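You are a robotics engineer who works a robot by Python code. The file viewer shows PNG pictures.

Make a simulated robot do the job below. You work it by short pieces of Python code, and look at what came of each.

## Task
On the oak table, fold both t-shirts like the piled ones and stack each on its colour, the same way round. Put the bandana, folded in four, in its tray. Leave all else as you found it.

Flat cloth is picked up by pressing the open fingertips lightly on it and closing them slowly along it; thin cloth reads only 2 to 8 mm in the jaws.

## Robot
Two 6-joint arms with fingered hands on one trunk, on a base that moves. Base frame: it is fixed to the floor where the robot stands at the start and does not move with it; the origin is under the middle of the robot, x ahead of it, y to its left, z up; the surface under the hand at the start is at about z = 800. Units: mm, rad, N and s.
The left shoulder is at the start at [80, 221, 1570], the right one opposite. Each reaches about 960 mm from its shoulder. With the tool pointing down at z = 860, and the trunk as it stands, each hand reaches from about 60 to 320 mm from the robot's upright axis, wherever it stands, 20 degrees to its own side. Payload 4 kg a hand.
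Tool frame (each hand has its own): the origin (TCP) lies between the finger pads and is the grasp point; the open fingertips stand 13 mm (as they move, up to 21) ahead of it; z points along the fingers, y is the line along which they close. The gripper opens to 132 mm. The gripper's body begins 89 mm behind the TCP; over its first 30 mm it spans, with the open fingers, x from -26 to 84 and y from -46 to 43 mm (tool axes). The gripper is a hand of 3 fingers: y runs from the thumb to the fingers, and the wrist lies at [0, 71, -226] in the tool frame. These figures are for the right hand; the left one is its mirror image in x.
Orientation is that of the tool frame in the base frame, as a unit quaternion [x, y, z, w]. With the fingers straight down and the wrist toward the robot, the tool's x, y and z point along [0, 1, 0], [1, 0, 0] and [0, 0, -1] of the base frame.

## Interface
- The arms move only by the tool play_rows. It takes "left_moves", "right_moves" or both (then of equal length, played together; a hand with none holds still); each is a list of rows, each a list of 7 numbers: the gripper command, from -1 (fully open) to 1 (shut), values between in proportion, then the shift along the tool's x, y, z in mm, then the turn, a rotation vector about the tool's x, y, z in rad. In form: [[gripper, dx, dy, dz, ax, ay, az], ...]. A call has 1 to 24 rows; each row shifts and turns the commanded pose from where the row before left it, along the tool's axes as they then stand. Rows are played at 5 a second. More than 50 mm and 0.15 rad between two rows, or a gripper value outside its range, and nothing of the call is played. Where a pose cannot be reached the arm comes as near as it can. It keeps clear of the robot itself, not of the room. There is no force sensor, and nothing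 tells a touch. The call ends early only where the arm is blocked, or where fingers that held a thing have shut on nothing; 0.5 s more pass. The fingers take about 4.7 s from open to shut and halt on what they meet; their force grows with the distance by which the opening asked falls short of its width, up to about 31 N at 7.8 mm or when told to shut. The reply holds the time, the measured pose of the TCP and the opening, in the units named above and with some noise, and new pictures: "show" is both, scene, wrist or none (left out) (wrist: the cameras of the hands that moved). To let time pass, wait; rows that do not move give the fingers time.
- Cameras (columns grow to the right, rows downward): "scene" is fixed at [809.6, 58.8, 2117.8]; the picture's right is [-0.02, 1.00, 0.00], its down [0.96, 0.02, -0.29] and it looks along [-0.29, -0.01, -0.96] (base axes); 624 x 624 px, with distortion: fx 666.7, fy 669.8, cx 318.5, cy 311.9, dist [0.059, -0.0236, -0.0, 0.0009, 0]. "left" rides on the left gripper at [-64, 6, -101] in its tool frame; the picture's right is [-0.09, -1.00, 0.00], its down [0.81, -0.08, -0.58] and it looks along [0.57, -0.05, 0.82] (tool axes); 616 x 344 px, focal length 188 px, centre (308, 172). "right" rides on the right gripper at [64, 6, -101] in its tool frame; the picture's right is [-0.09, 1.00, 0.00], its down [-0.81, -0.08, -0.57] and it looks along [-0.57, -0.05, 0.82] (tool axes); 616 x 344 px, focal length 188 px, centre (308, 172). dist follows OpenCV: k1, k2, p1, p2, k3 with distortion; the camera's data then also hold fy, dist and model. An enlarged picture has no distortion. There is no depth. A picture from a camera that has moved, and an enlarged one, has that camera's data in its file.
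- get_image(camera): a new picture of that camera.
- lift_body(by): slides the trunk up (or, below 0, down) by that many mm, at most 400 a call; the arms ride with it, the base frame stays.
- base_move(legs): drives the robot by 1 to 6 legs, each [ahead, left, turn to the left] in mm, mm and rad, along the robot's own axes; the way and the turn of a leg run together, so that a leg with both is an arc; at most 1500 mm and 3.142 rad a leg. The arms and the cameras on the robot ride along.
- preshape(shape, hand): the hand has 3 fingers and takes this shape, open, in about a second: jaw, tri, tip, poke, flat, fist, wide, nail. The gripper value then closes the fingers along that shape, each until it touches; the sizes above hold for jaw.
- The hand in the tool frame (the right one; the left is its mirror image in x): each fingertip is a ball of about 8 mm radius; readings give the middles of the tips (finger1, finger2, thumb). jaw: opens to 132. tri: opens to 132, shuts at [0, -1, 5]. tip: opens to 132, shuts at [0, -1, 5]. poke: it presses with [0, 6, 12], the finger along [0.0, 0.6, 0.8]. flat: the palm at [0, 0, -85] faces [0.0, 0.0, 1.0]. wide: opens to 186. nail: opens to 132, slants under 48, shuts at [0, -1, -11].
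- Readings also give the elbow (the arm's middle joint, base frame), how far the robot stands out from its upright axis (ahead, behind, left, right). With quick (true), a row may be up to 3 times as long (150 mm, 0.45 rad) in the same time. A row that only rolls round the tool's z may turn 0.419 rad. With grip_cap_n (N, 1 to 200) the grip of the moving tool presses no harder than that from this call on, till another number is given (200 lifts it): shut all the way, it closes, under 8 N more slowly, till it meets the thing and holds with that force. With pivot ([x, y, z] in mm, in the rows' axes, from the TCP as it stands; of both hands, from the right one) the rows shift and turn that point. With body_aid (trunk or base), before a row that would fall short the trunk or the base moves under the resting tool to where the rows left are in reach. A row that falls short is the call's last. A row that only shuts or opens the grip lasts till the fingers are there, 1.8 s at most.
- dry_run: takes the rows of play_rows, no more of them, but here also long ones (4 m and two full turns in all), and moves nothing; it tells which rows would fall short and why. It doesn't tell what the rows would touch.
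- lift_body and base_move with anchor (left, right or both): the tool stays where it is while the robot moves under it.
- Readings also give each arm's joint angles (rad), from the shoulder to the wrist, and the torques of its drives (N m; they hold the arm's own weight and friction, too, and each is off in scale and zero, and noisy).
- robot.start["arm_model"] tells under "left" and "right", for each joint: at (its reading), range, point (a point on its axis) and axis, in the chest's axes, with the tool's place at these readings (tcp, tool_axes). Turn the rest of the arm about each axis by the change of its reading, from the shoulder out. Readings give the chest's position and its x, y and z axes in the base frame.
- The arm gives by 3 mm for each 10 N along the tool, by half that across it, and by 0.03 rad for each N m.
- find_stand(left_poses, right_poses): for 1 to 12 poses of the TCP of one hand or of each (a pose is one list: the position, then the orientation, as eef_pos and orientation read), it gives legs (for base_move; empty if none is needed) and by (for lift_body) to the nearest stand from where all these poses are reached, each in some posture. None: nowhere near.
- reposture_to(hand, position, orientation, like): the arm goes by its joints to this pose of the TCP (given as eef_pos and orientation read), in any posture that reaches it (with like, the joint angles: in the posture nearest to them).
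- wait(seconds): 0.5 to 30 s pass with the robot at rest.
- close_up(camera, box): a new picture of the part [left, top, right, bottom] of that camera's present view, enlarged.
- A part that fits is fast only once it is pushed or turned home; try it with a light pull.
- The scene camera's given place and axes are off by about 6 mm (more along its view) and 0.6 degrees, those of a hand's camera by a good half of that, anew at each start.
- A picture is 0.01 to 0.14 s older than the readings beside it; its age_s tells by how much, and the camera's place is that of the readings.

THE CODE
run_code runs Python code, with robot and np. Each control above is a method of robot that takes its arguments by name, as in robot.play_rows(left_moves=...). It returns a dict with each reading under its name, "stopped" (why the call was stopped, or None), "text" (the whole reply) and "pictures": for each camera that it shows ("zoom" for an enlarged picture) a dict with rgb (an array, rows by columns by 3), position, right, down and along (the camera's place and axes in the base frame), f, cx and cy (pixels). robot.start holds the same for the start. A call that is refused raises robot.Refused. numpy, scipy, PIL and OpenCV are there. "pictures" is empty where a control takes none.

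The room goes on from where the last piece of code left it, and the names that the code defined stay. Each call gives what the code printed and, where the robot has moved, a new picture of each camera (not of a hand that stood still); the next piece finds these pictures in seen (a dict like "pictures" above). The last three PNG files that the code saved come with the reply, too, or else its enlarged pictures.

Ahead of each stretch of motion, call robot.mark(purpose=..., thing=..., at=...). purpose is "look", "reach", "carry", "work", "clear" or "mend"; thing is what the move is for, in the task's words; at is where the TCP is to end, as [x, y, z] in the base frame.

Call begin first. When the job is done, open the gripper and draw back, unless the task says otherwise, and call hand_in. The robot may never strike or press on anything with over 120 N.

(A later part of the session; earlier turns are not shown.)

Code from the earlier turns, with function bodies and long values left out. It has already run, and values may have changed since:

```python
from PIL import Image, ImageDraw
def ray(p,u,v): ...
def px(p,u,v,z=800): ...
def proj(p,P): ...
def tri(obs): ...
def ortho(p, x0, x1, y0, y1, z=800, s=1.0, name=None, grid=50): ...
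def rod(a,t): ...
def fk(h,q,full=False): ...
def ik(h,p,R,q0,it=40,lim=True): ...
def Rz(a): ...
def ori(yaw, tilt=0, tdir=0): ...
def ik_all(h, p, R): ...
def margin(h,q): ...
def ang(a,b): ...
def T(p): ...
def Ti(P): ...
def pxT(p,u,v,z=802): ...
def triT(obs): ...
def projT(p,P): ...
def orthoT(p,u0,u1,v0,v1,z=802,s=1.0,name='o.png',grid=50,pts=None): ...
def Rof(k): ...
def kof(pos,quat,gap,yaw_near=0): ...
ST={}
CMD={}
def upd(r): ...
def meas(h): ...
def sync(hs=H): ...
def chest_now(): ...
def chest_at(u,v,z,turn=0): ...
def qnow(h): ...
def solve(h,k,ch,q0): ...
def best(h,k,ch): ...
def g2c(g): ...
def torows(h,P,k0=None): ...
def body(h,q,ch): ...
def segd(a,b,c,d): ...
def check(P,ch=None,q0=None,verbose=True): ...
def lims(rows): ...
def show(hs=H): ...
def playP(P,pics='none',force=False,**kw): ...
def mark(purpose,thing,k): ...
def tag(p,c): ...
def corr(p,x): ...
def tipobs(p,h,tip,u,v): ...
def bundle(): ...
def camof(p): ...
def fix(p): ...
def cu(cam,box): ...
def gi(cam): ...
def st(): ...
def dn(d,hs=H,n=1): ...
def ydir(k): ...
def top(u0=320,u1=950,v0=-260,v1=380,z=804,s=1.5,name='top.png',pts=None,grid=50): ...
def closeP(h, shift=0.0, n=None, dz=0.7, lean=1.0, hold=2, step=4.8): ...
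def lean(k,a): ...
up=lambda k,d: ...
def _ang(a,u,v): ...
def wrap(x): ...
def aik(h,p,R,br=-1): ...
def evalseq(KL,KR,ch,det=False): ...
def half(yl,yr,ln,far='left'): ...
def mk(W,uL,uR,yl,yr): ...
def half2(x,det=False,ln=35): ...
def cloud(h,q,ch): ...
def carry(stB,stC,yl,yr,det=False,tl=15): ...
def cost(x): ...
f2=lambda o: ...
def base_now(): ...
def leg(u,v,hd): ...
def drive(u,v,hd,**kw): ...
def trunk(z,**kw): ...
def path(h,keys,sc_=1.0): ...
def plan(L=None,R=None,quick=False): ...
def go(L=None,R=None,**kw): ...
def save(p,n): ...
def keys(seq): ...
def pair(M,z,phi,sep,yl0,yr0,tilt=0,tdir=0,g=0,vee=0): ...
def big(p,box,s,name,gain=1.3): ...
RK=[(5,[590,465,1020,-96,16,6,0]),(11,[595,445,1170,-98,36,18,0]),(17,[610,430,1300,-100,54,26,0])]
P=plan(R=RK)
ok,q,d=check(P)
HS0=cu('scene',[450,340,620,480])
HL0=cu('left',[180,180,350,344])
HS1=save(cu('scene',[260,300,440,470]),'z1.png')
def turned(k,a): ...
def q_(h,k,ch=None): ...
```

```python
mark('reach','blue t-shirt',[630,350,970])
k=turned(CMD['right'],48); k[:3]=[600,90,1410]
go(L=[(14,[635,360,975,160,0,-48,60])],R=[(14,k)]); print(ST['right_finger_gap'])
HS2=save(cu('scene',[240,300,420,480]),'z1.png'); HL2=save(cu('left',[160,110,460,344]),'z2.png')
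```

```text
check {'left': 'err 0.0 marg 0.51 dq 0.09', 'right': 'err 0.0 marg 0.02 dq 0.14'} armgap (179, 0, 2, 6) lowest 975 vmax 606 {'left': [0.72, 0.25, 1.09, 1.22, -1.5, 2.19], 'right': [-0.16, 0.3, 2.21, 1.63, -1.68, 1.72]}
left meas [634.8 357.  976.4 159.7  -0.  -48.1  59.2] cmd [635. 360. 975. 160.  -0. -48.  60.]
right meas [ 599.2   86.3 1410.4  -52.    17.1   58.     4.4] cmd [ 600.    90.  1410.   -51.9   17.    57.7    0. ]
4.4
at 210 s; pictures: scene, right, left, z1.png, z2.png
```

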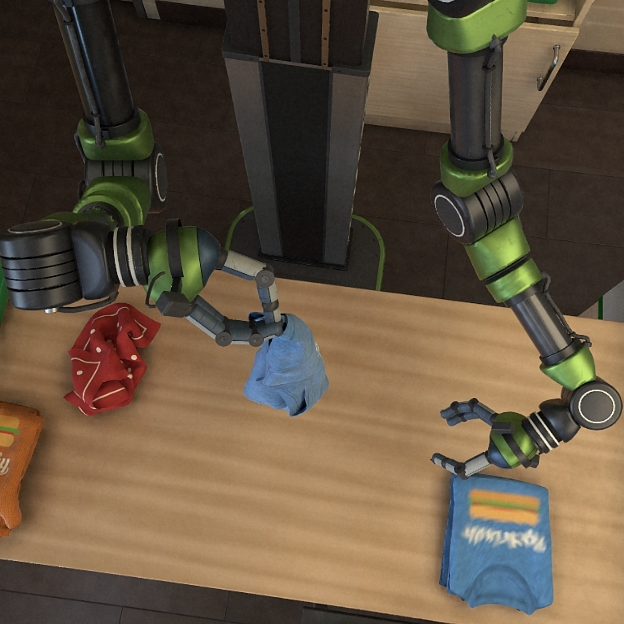

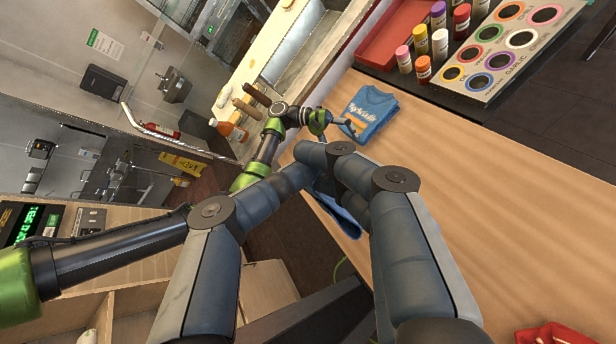

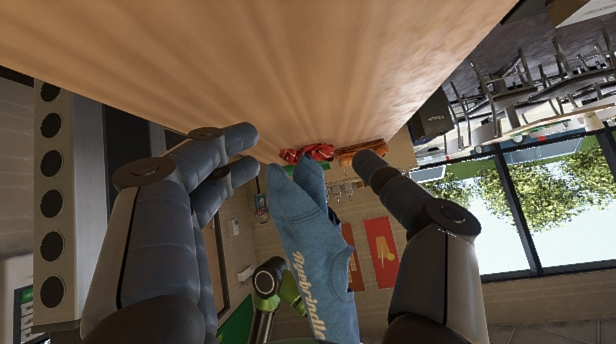

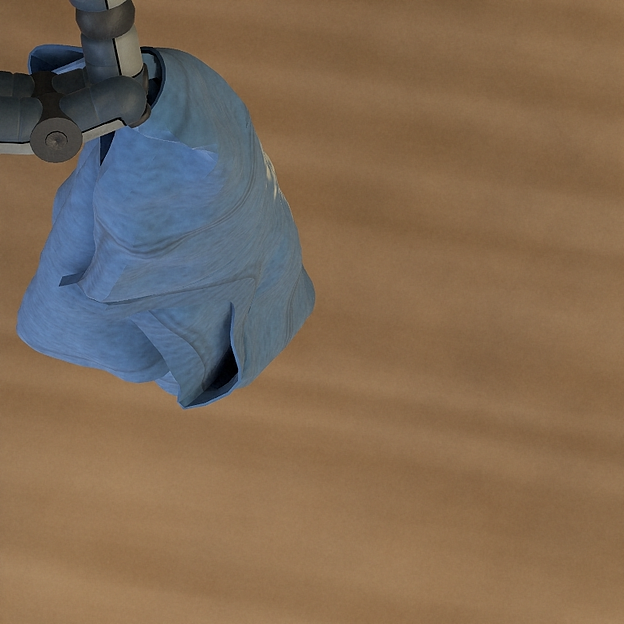

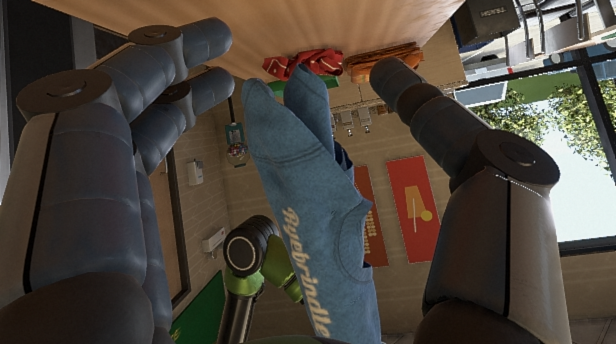

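```python
HS2=save(cu('scene',[235,335,345,445]),'z1.png'); HL2=cu('left',[235,140,385,260])
Image.fromarray(HL2['rgb'][::-1,::-1]).resize((1232,688),Image.BICUBIC).save('z2.png'); print(ST['time_s'])
```

```text
209.2
at 211 s; pictures: z1.png, z2.png
```

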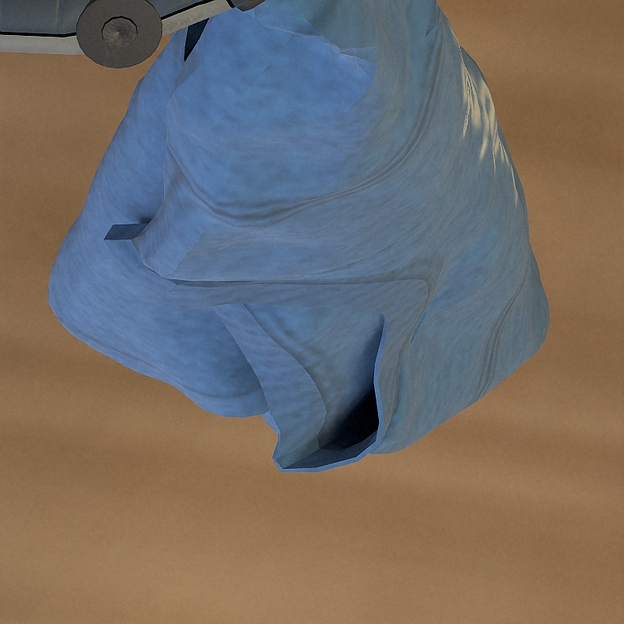

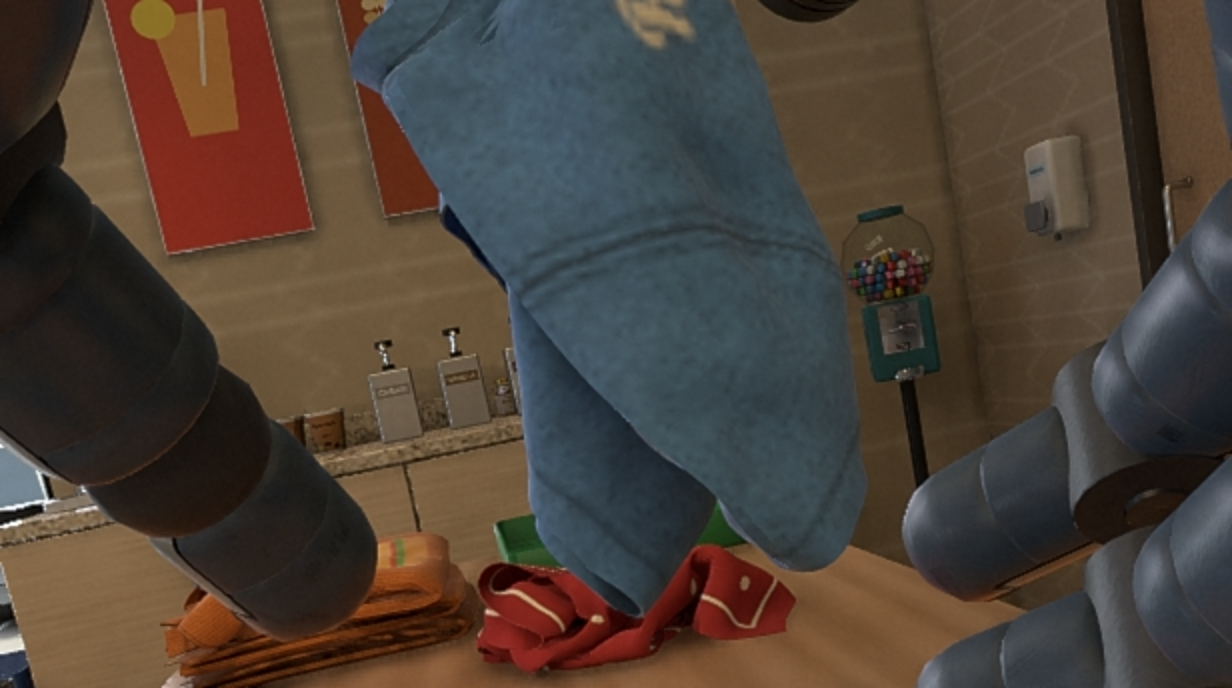

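```python
def unfl(x,y): return 615.5-x/2,343.5-y/2
def atv(p,x,y,v):
    q=fix(p); d=Ti(ray(q,x,y)); o=Ti(q['position']); return o+d*(v-o[1])/d[1]
print([pxT(HS2,549,320,z) for z in (900,950,1000)], pxT(HS2,230,415,870))
for v in (130,150,170): print(v,atv(HL2,*unfl(810,570),v),atv(HL2,*unfl(520,300),v),atv(HL2,*unfl(640,615),v-70))
print(triT([(HL2,*unfl(355,60)),(HS2,283,470)]))
```

```text
[array([570.9, 159.7, 900. ]), array([580.1, 159.5, 950. ]), array([ 589.3,  159.2, 1000. ])] [611.3  60.6 870. ]
130 [543.5 130.  917.8] [ 620.8  130.  1023. ] [593.  60. 899.]
150 [549.8 150.  922.6] [ 622.6  150.  1021.7] [595.9  80.  903.9]
170 [556.2 170.  927.4] [ 624.4  170.  1020.3] [598.8 100.  908.8]
(array([ 656.9,   94.7, 1111.1]), [3.3, 8.4])
at 211 s; pictures: none, as the robot has not moved
```

```python
mark('reach','blue t-shirt',[560,190,900])
k=CMD['right'].copy(); k1=k.copy(); k1[:3]=[600,82,1305]; k2=turned(k,-8); k2[:3]=[605,-15,1215]
go(L=[(14,[575,225,915,115,0,-8,26])],R=[(6,k1),(14,k2)]); print(ST['right_finger_gap'])
t=top(460,720,-40,260,806,3); gl=gi('left'); orthoT(gl,460,720,-40,260,806,3,'l.png',20)
```

```text
check {'left': 'err 0.0 marg 0.51 dq 0.05', 'right': 'err 0.0 marg 0.19 dq 0.07'} armgap (251, 13, 3, 5) lowest 977 vmax 592 {'left': [0.24, -0.12, 1.59, 0.83, -1.39, 1.68], 'right': [0.1, -0.05, 1.99, 1.6, -1.82, 1.15]}
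left meas [574.7 222.2 915.5 114.9   0.   -7.7  25.5] cmd [575. 225. 915. 115.   0.  -8.  26.]
right meas [ 604.3  -18.6 1215.1  -60.1   24.8   55.     4.4] cmd [ 605.   -15.  1215.   -59.9   24.9   54.7    0. ]
4.4
at 215 s; pictures: scene, right, left, top.png, l.png
```

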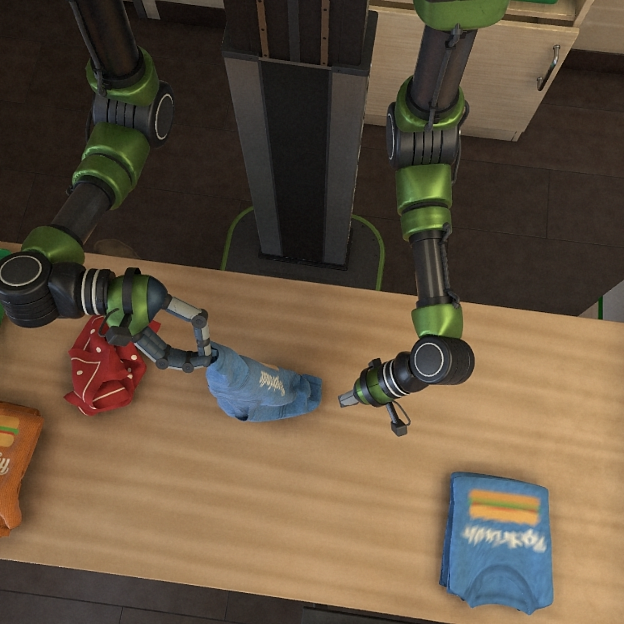

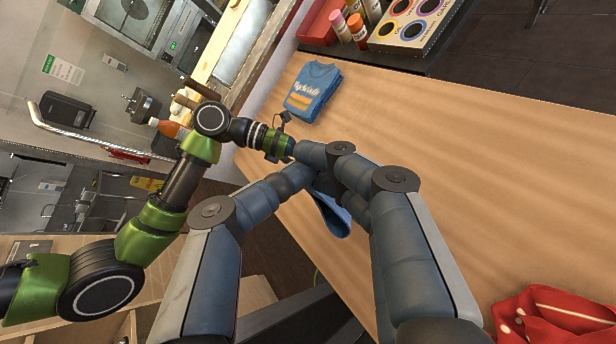

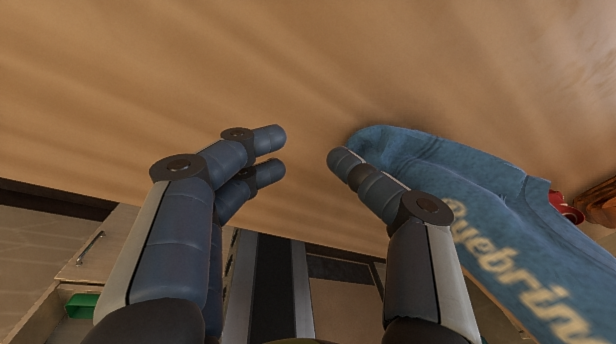

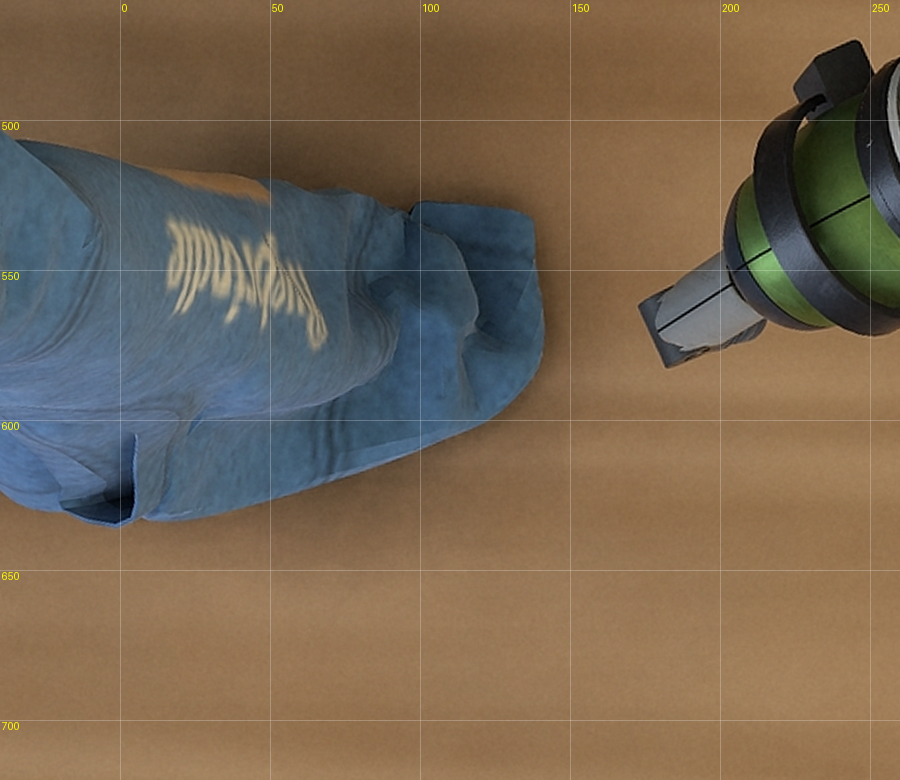

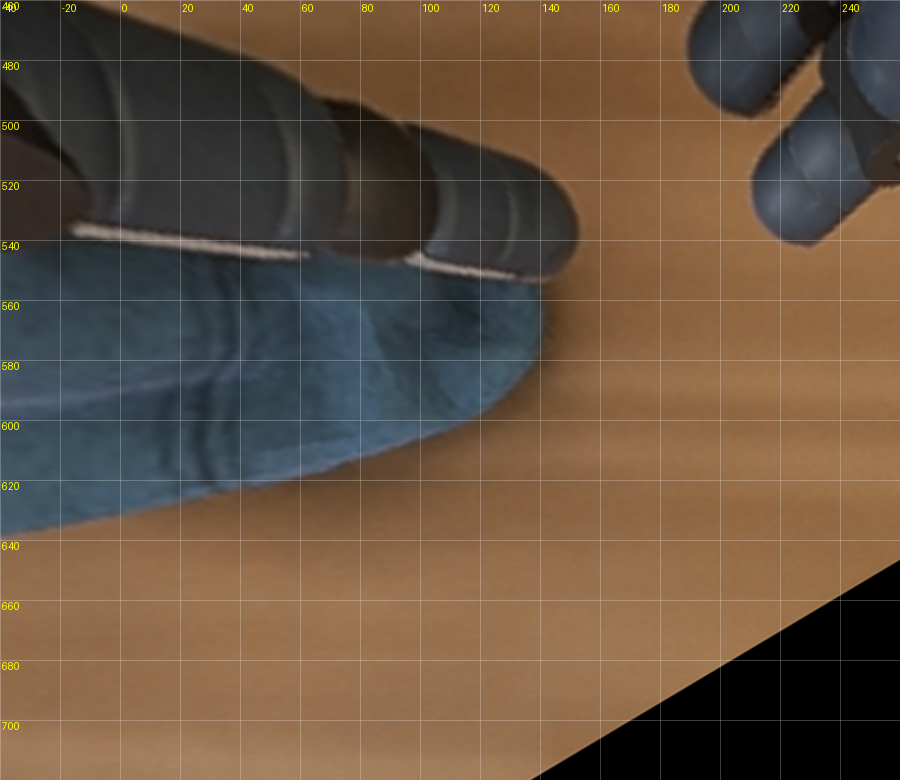

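```python
k=lean([546,120,815,90,0,0,24],1.5)
go(L=[(6,[548,135,855,92,0,0,24]),(8,up(k,12)),(10,k)]); st()
d1=save(cu('left',[220,100,420,230]),'z1.png')
playP({'left':closeP('left',0,n=5,dz=-0.5,lean=0,hold=3)}); print(ST['left_finger_gap'])
d1=save(cu('left',[220,100,420,230]),'z2.png')
```

```text
check {'left': 'err 0.1 marg 0.62 dq 0.07'} armgap (185, 6, 2, 5) lowest 894 vmax 358 {'left': [-0.17, -0.04, 1.23, 0.73, -1.17, 1.47]}
left meas [546.9 117.1 818.2  90.2   0.    1.2  24.5] cmd [546.  120.  815.   90.    0.    1.5  24. ]
  left dz 3.2 z 818.2 gap 24.5 [[-11.7, 18.9, 5.7], [11.7, 20.1, 5.5], [-0.1, -19.6, 3.4]] [-0.05, 4.54, -0.47, 4.04, -0.46, 0.06, 0.02]
  right dz 0.2 z 1215.2 gap 4.4 [[11.9, 0.7, 1.2], [-11.8, 6.7, 4.4], [-0.3, -2.0, -1.2]] [-2.86, 7.96, -2.24, 8.58, 1.09, -0.08, -0.17]
check {'left': 'err 0.0 marg 0.84 dq 0.03'} armgap (193, 0, 2, 5) lowest 893 vmax 300 {'left': [-0.17, -0.03, 1.22, 0.73, -1.16, 1.46]}
left meas [546.4 118.  815.4  90.2   0.    1.7   5.8] cmd [546.  120.  814.5  90.    0.    1.5   0. ]
5.8
at 221 s; pictures: scene, left, z1.png, z2.png
```

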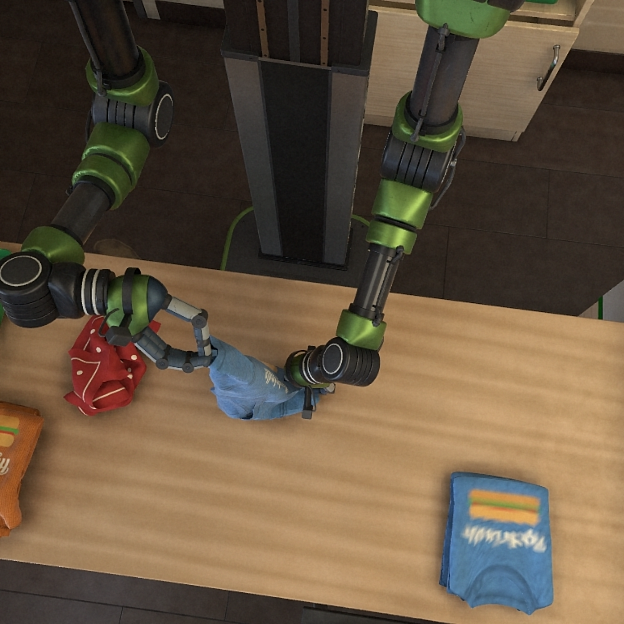

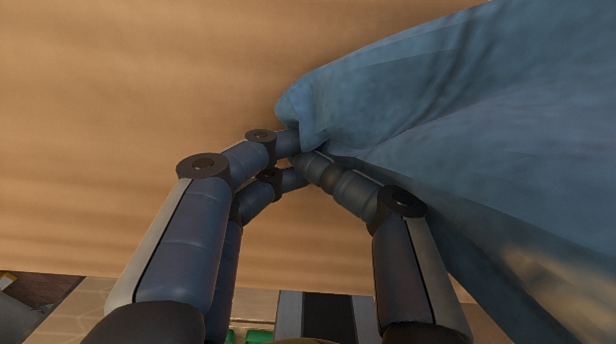

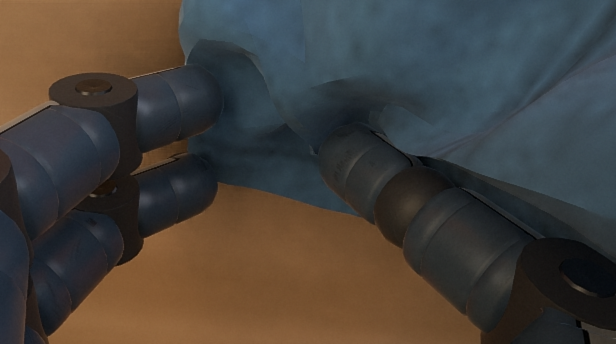

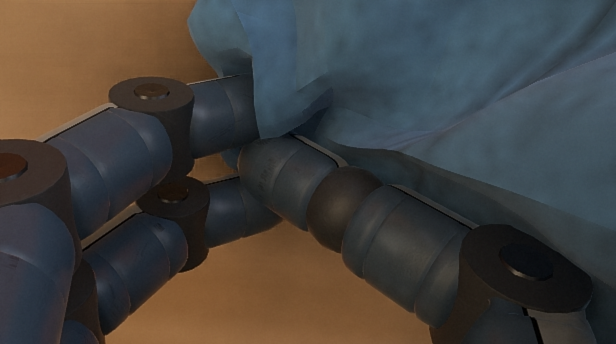

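```python
mark('work','blue t-shirt',[700,290,1230])
LK=[(4,[552,150,880,92,3,0,0]),(10,[600,250,1030,96,20,-6,0]),(18,[700,295,1230,100,48,-12,0])]
RK=[(4,[608,-22,1215,-61,27,53,0]),(10,[640,-60,1220,-75,40,38,0]),(18,[700,-115,1230,-92,50,14,0])]
go(L=LK,R=RK); print(ST['left_finger_gap'],ST['right_finger_gap'])
HS3=save(cu('scene',[130,330,470,560]),'z1.png')
```

```text
check {'left': 'err 0.0 marg 0.34 dq 0.08', 'right': 'err 0.1 marg 0.20 dq 0.05'} armgap (189, 0, 2, 5) lowest 907 vmax 466 {'left': [0.49, -0.0, 2.13, 1.22, -1.58, 1.34], 'right': [0.1, -0.08, 2.21, 1.03, -1.36, 1.36]}
left meas [ 700.   292.4 1230.3   99.8   48.1  -11.7    5.4] cmd [ 700.  295. 1230.  100.   48.  -12.    0.]
right meas [ 698.8 -118.3 1230.3  -92.    50.3   14.3    4.4] cmd [ 700. -115. 1230.  -92.   50.   14.    0.]
5.4 4.4
at 225 s; pictures: scene, right, left, z1.png
```

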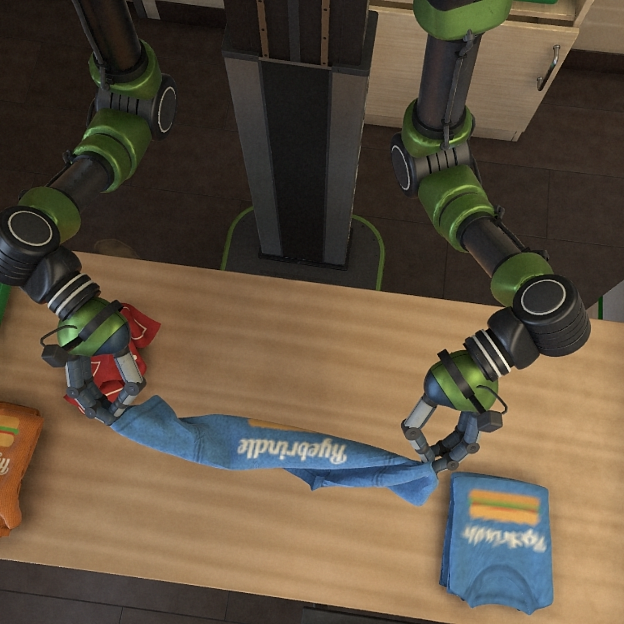

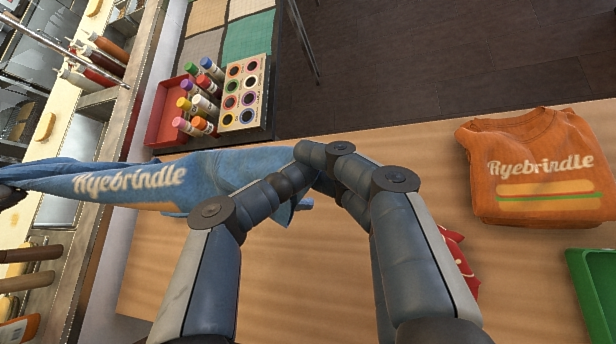

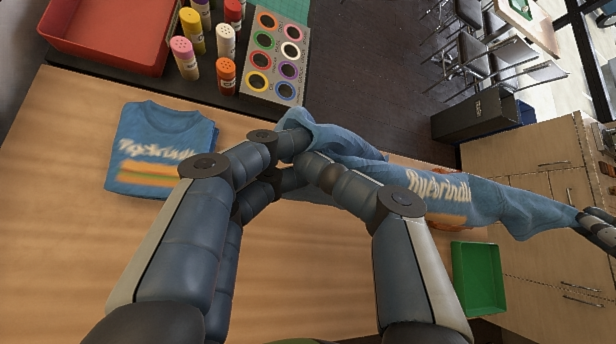

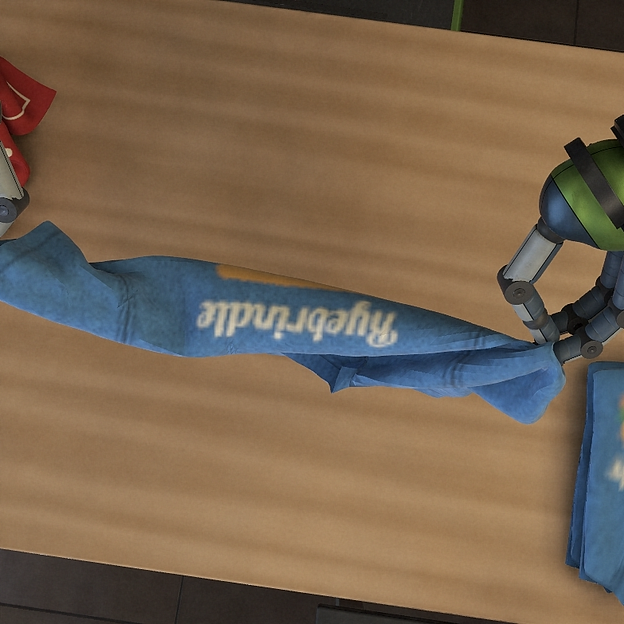

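```python
a=save(cu('scene',[330,420,460,520]),'z1.png'); b=save(cu('right',[0,120,330,280]),'z2.png'); c=save(cu('left',[250,90,616,280]),'z3.png')
```

```text
at 228 s; pictures: z1.png, z2.png, z3.png
```

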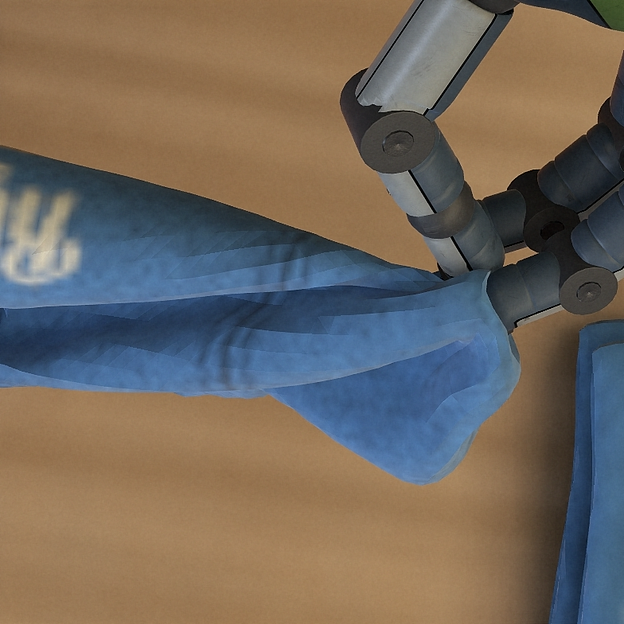

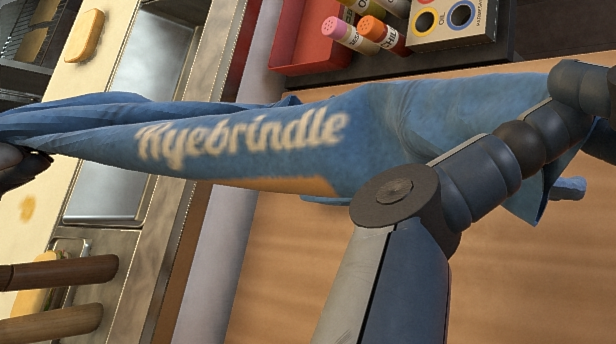

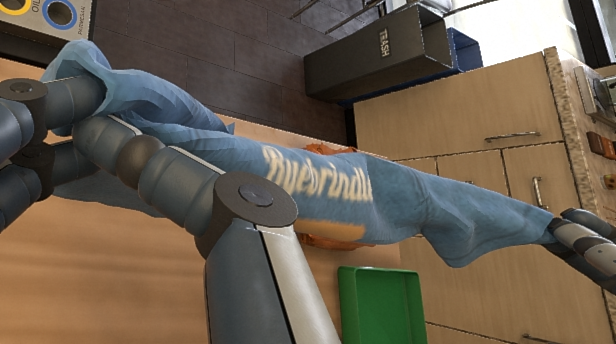

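```python
mark('work','blue t-shirt',[478,302,832])
def two(u,z,tl,vl=302,vr=-110,yl=98,yr=-92,iv=0): return np.array([u,vl,z,yl,tl,-iv,0.]),np.array([u,vr,z,yr,tl,iv,0.])
seq=[(8,two(862,1205,48,iv=8)),(12,two(868,1135,44,iv=6)),(18,two(730,1005,34,iv=3)),(23,two(605,900,24)),(27,two(520,848,16)),(30,two(478,830,12))]
go(*keys(seq)); print(ST['left_finger_gap'],ST['right_finger_gap'])
t=top(330,940,-220,420,806,1.6)
```

```text
check {'left': 'err 0.0 marg 0.46 dq 0.10', 'right': 'err 0.0 marg 0.44 dq 0.10'} armgap (303, 29, 0, 0) lowest 906 vmax 466 {'left': [0.58, -0.29, 1.48, 0.74, -1.43, 0.86], 'right': [-0.09, -0.35, 1.53, 0.81, -1.06, 1.24]}
left meas [478.1 300.3 830.7  98.   12.2  -0.1   3.1] cmd [478. 302. 830.  98.  12.   0.   0.]
right meas [ 476.9 -111.   829.4  -92.3   11.9   -0.     3.7] cmd [ 478. -110.  830.  -92.   12.    0.    0.]
3.1 3.7
at 236 s; pictures: scene, right, left, top.png
```

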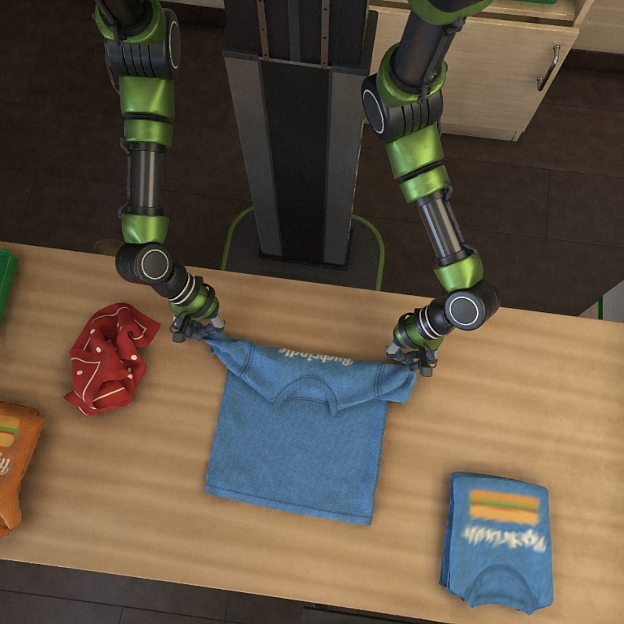

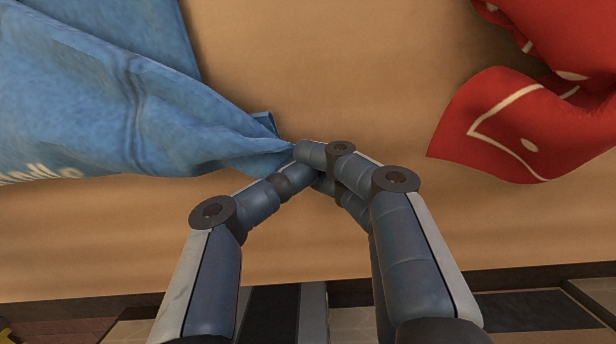

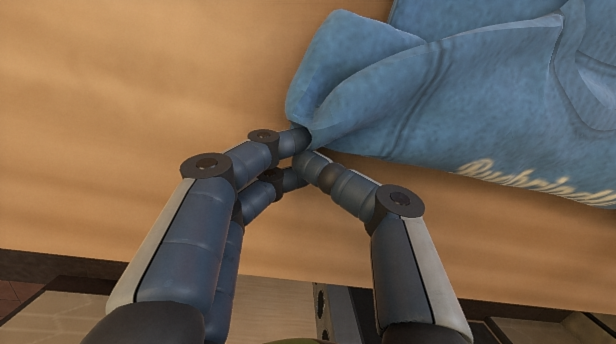

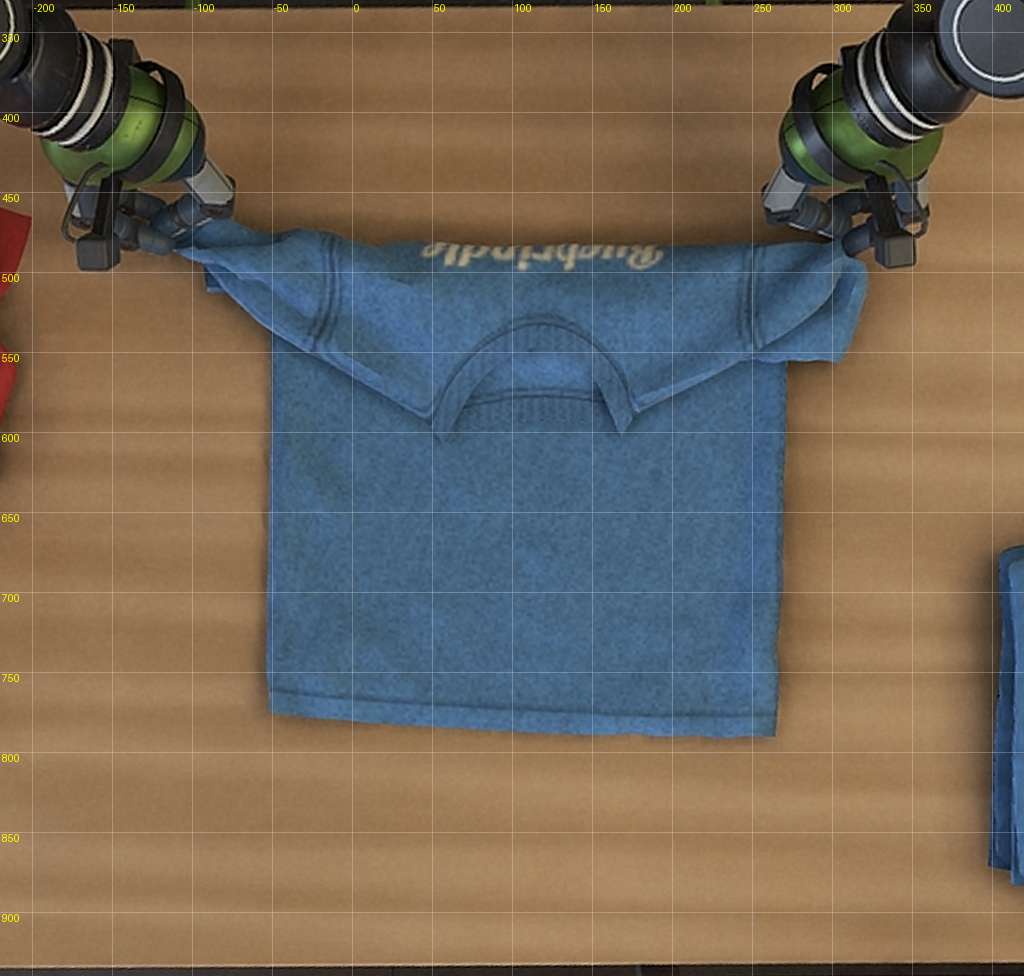

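```python
mark('clear','blue t-shirt',[585,185,870])
go(L=[(2,[476,308,821,98,8,0,0]),(7,[476,316,823,98,6,0,20]),(10,[490,312,868,104,4,0,22]),(19,[578,192,868,135,0,0,22])],
   R=[(2,[476,-118,821,-92,8,0,0]),(7,[476,-126,823,-92,6,0,20]),(10,[490,-120,868,-100,4,0,22]),(19,[578,30,868,-135,0,0,22])])
N1=save(cu('left',[150,40,470,300]),'z1.png'); N2=save(cu('right',[150,40,470,300]),'z2.png'); t=top(330,940,-220,420,806,1.6)
```

```text
check {'left': 'err 0.0 marg 0.47 dq 0.16', 'right': 'err 0.0 marg 0.28 dq 0.21'} armgap (70, 18, 3, 3) lowest 899 vmax 448 {'left': [0.0, -0.16, 1.51, 0.6, -0.91, 2.1], 'right': [-0.53, -0.02, 1.37, 0.27, -0.69, 2.72]}
left meas [578.  190.3 868.1 134.7   0.    0.3  21.8] cmd [578. 192. 868. 135.   0.   0.  22.]
right meas [ 577.4   29.1  868.4 -134.8   -0.     0.3   21.8] cmd [ 578.   30.  868. -135.    0.    0.   22.]
at 241 s; pictures: scene, right, left, z1.png, z2.png, top.png
```

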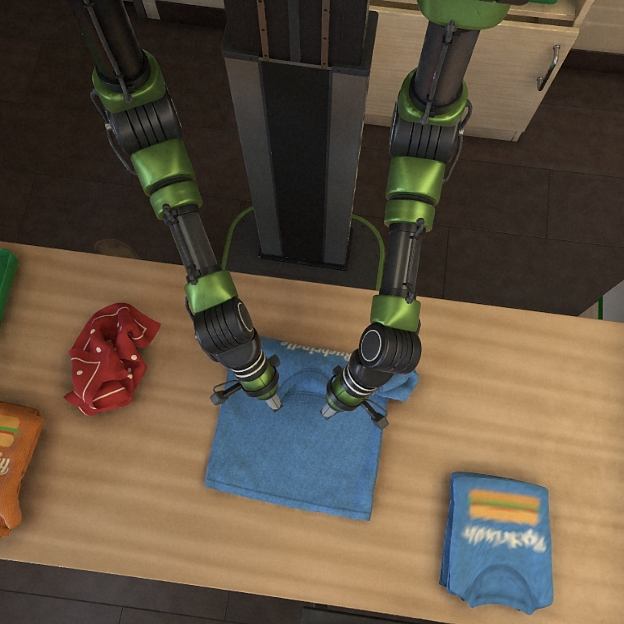

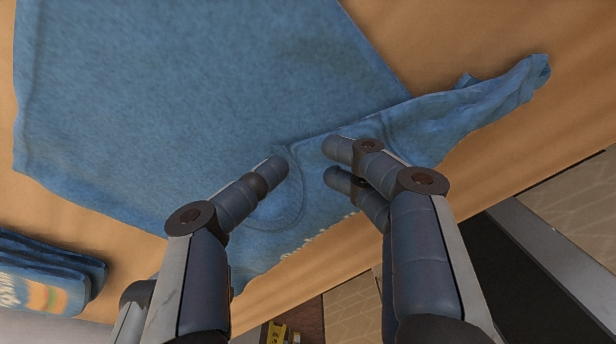

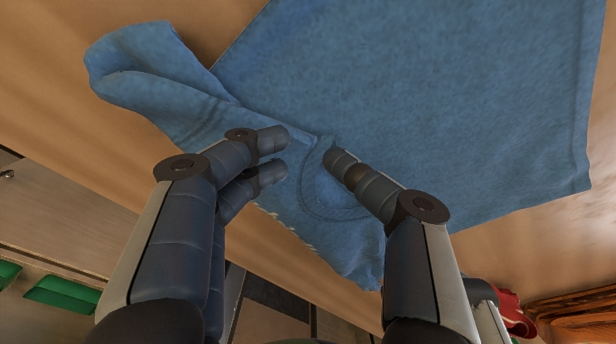

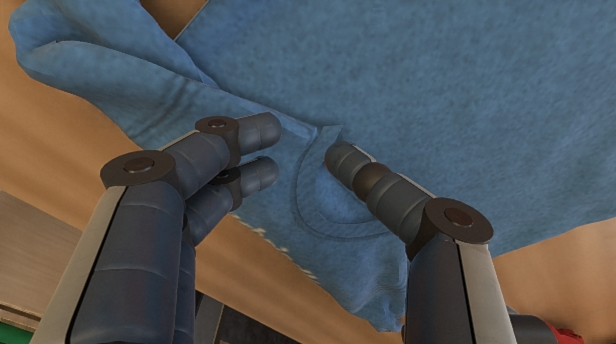

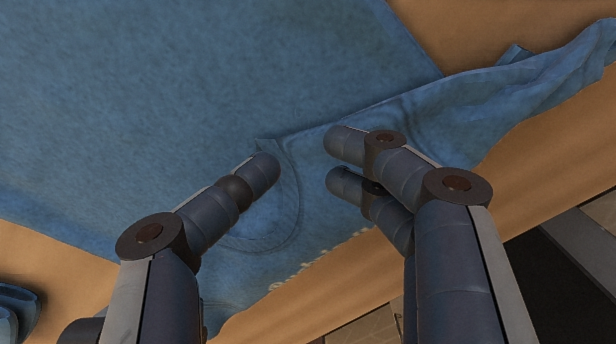

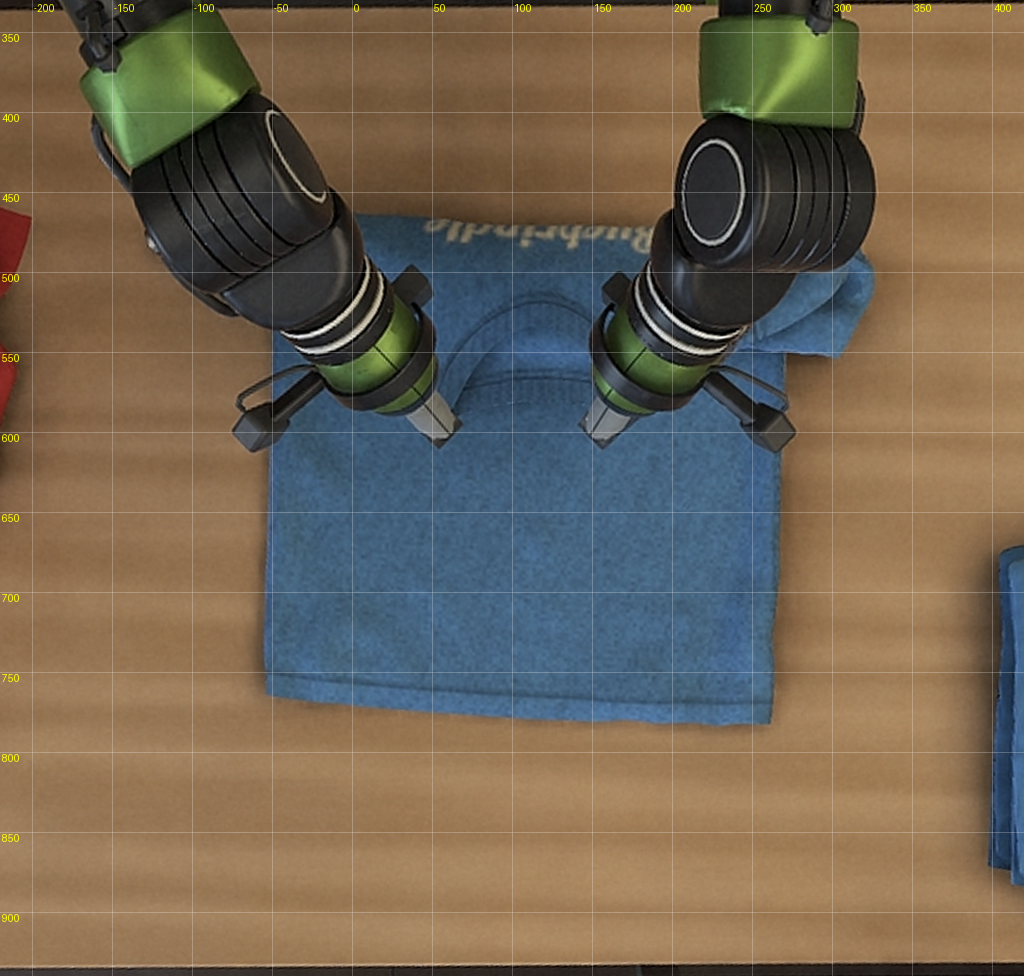

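```python
orthoT(N1,500,640,120,300,808,4.5,'l.png',10); orthoT(N2,500,640,-70,110,808,4.5,'r.png',10)
```

```text
at 241 s; pictures: l.png, r.png
```

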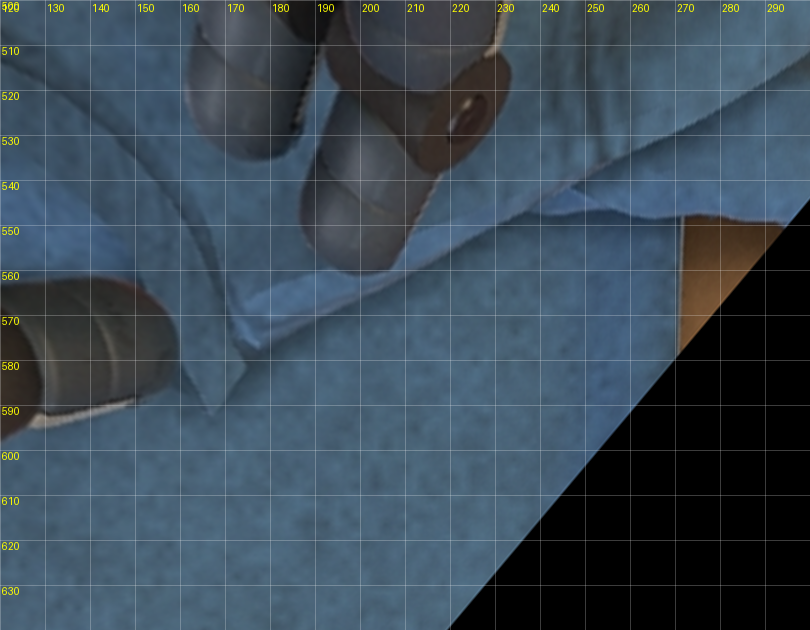

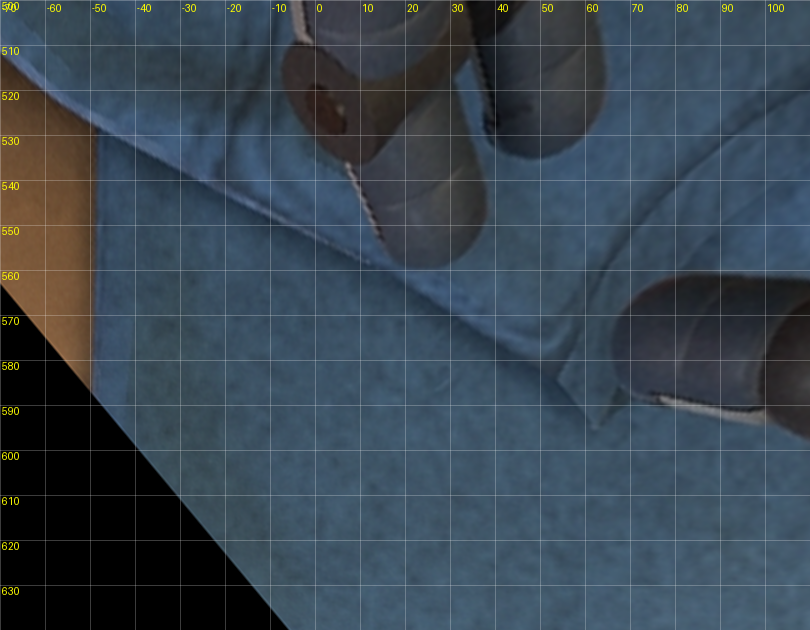

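```python
kl=lean([559,189,817.3,147,0,0,21],1.5); kr=lean([554,45,817.3,-29,0,0,21],1.5)
print(evalseq([kl,[470,190,890,140,10,0,0],[390,190,825,130,20,0,0],[345,190,830,128,8,0,0]],[kr,[470,50,890,-29,14,0,0],[390,50,825,-29,28,0,0],[345,50,830,-29,12,0,0]],chest_now(),True))
mark('reach','blue t-shirt',kl)
sync()
P=plan(L=[(12,up(kl,35)),(15,up(kl,8)),(17,kl)],R=[(12,up(kr,35)),(15,up(kr,8)),(17,kr)]); ok,q,d=check(P)
if ok and d>12:
    playP(P); st()
    N1=save(cu('left',[200,90,420,230]),'z1.png'); N2=save(cu('right',[200,90,420,230]),'z2.png')
```

```text
(np.float64(0.22965006023135298), np.float64(48.33019358189338), [([-0.06, -0.16, 1.36, 0.51, -0.66, 2.32], [-0.5, 0.34, 0.73, 0.55, -1.5, 0.84], 49), ([-0.05, -0.54, 1.82, 0.69, -0.63, 2.03], [-0.7, -0.1, 1.55, 0.49, -1.54, 1.12], 48), ([-0.01, -0.66, 1.57, 1.46, -0.5, 0.98], [-1.07, -0.27, 1.48, 0.33, -1.02, 1.34], 49), ([0.02, -0.71, 1.68, 1.03, -0.64, 1.43], [-1.0, -0.26, 1.5, 0.55, -1.25, 1.28], 48)])
check {'left': 'err 0.1 marg 0.61 dq 0.03', 'right': 'err 0.1 marg 0.37 dq 0.24'} armgap (24, 31, 3, 4) lowest 896 vmax 303 {'left': [-0.06, -0.16, 1.36, 0.51, -0.66, 2.32], 'right': [-0.5, 0.34, 0.73, 0.55, -1.5, 0.84]}
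check {'left': 'err 0.1 marg 0.61 dq 0.03', 'right': 'err 0.1 marg 0.37 dq 0.24'} armgap (24, 31, 3, 4) lowest 896 vmax 303 {'left': [-0.06, -0.16, 1.36, 0.51, -0.66, 2.32], 'right': [-0.5, 0.34, 0.73, 0.55, -1.5, 0.84]}
left meas [559.4 188.7 818.9 147.4  -1.3   0.6  21.1] cmd [559.  189.  817.3 147.   -1.3   0.8  21. ]
right meas [554.5  45.4 818.  -29.3   1.4  -0.9  22.1] cmd [554.   45.  817.3 -29.    1.3  -0.7  21. ]
  left dz 1.6 z 818.9 gap 21.1 [[-11.9, 17.8, 4.8], [11.6, 18.4, 5.2], [0.0, -18.5, 4.2]] [0.51, 3.17, -0.32, 4.98, -0.09, 0.42, -0.1]
  right dz 0.7 z 818.0 gap 22.1 [[11.3, 19.3, 6.0], [-12.8, 17.8, 5.2], [0.1, -20.1, 3.9]] [-2.07, 12.7, -1.97, 6.33, 0.02, -0.65, -0.01]
at 249 s; pictures: scene, right, left, z1.png, z2.png
```

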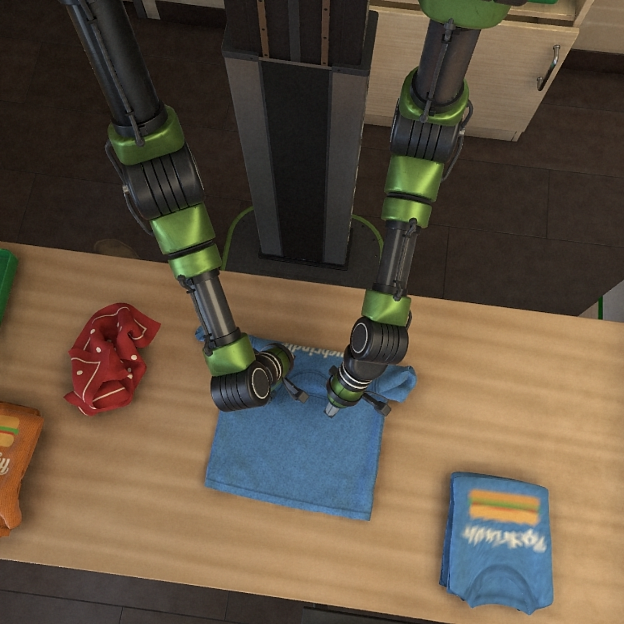

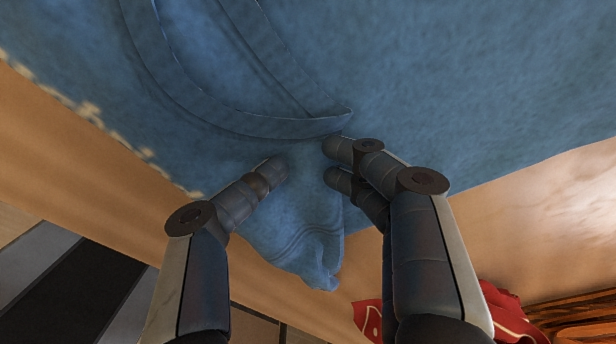

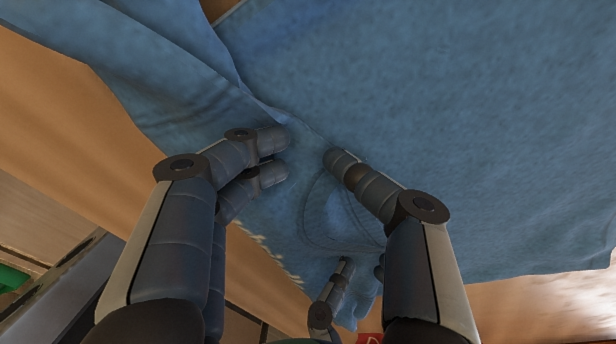

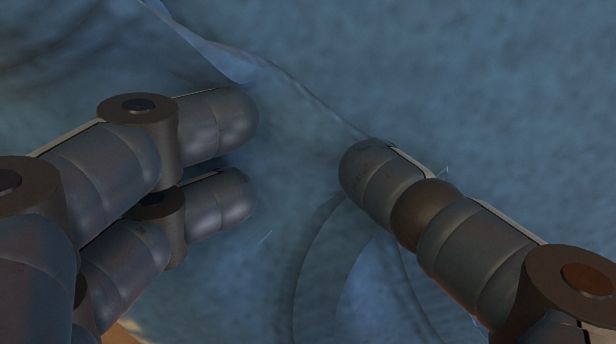

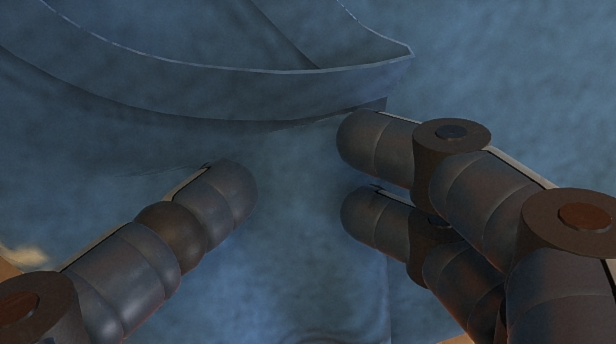

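```python
playP({'left':closeP('left',13,n=5,dz=-0.5,lean=0,hold=3),'right':closeP('right',-13,n=5,dz=-1,lean=0,hold=3)}); print(ST['left_finger_gap'],ST['right_finger_gap'])
mark('work','blue t-shirt',[392,192,824])
kl=CMD['left'].copy(); kr=CMD['right'].copy()
go(L=[(5,[528,194,862,145,3,0,0])],R=[(5,[526,50,862,-29,4,0,0])]); print(ST['left_finger_gap'],ST['right_finger_gap'])
N1=save(cu('left',[120,20,500,280]),'z1.png'); N2=save(cu('right',[120,20,500,280]),'z2.png')
```

```text
check {'left': 'err 0.0 marg 0.69 dq 0.02', 'right': 'err 0.1 marg 0.51 dq 0.03'} armgap (24, 0, 3, 4) lowest 895 vmax 302 {'left': [-0.04, -0.19, 1.38, 0.53, -0.66, 2.28], 'right': [-0.53, 0.32, 0.77, 0.56, -1.49, 0.86]}
left meas [548.8 195.9 816.7 147.4  -1.3   0.5   2.7] cmd [548.1 196.1 816.8 147.   -1.3   0.8   0. ]
right meas [543.2  51.5 816.  -29.2   1.4  -1.    4.8] cmd [542.6  51.3 816.3 -29.    1.3  -0.7   0. ]
2.7 4.8
check {'left': 'err 0.0 marg 0.72 dq 0.05', 'right': 'err 0.0 marg 0.37 dq 0.09'} armgap (25, 0, 3, 4) lowest 904 vmax 304 {'left': [-0.03, -0.33, 1.62, 0.55, -0.71, 2.25], 'right': [-0.55, 0.14, 1.17, 0.56, -1.63, 0.98]}
left meas [528.6 193.1 861.9 145.4   2.9  -0.2   1. ] cmd [528. 194. 862. 145.   3.   0.   0.]
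right meas [525.6  50.  862.2 -29.2   4.1  -0.2   2.7] cmd [526.  50. 862. -29.   4.   0.   0.]
1.0 2.7
at 253 s; pictures: scene, right, left, z1.png, z2.png
```

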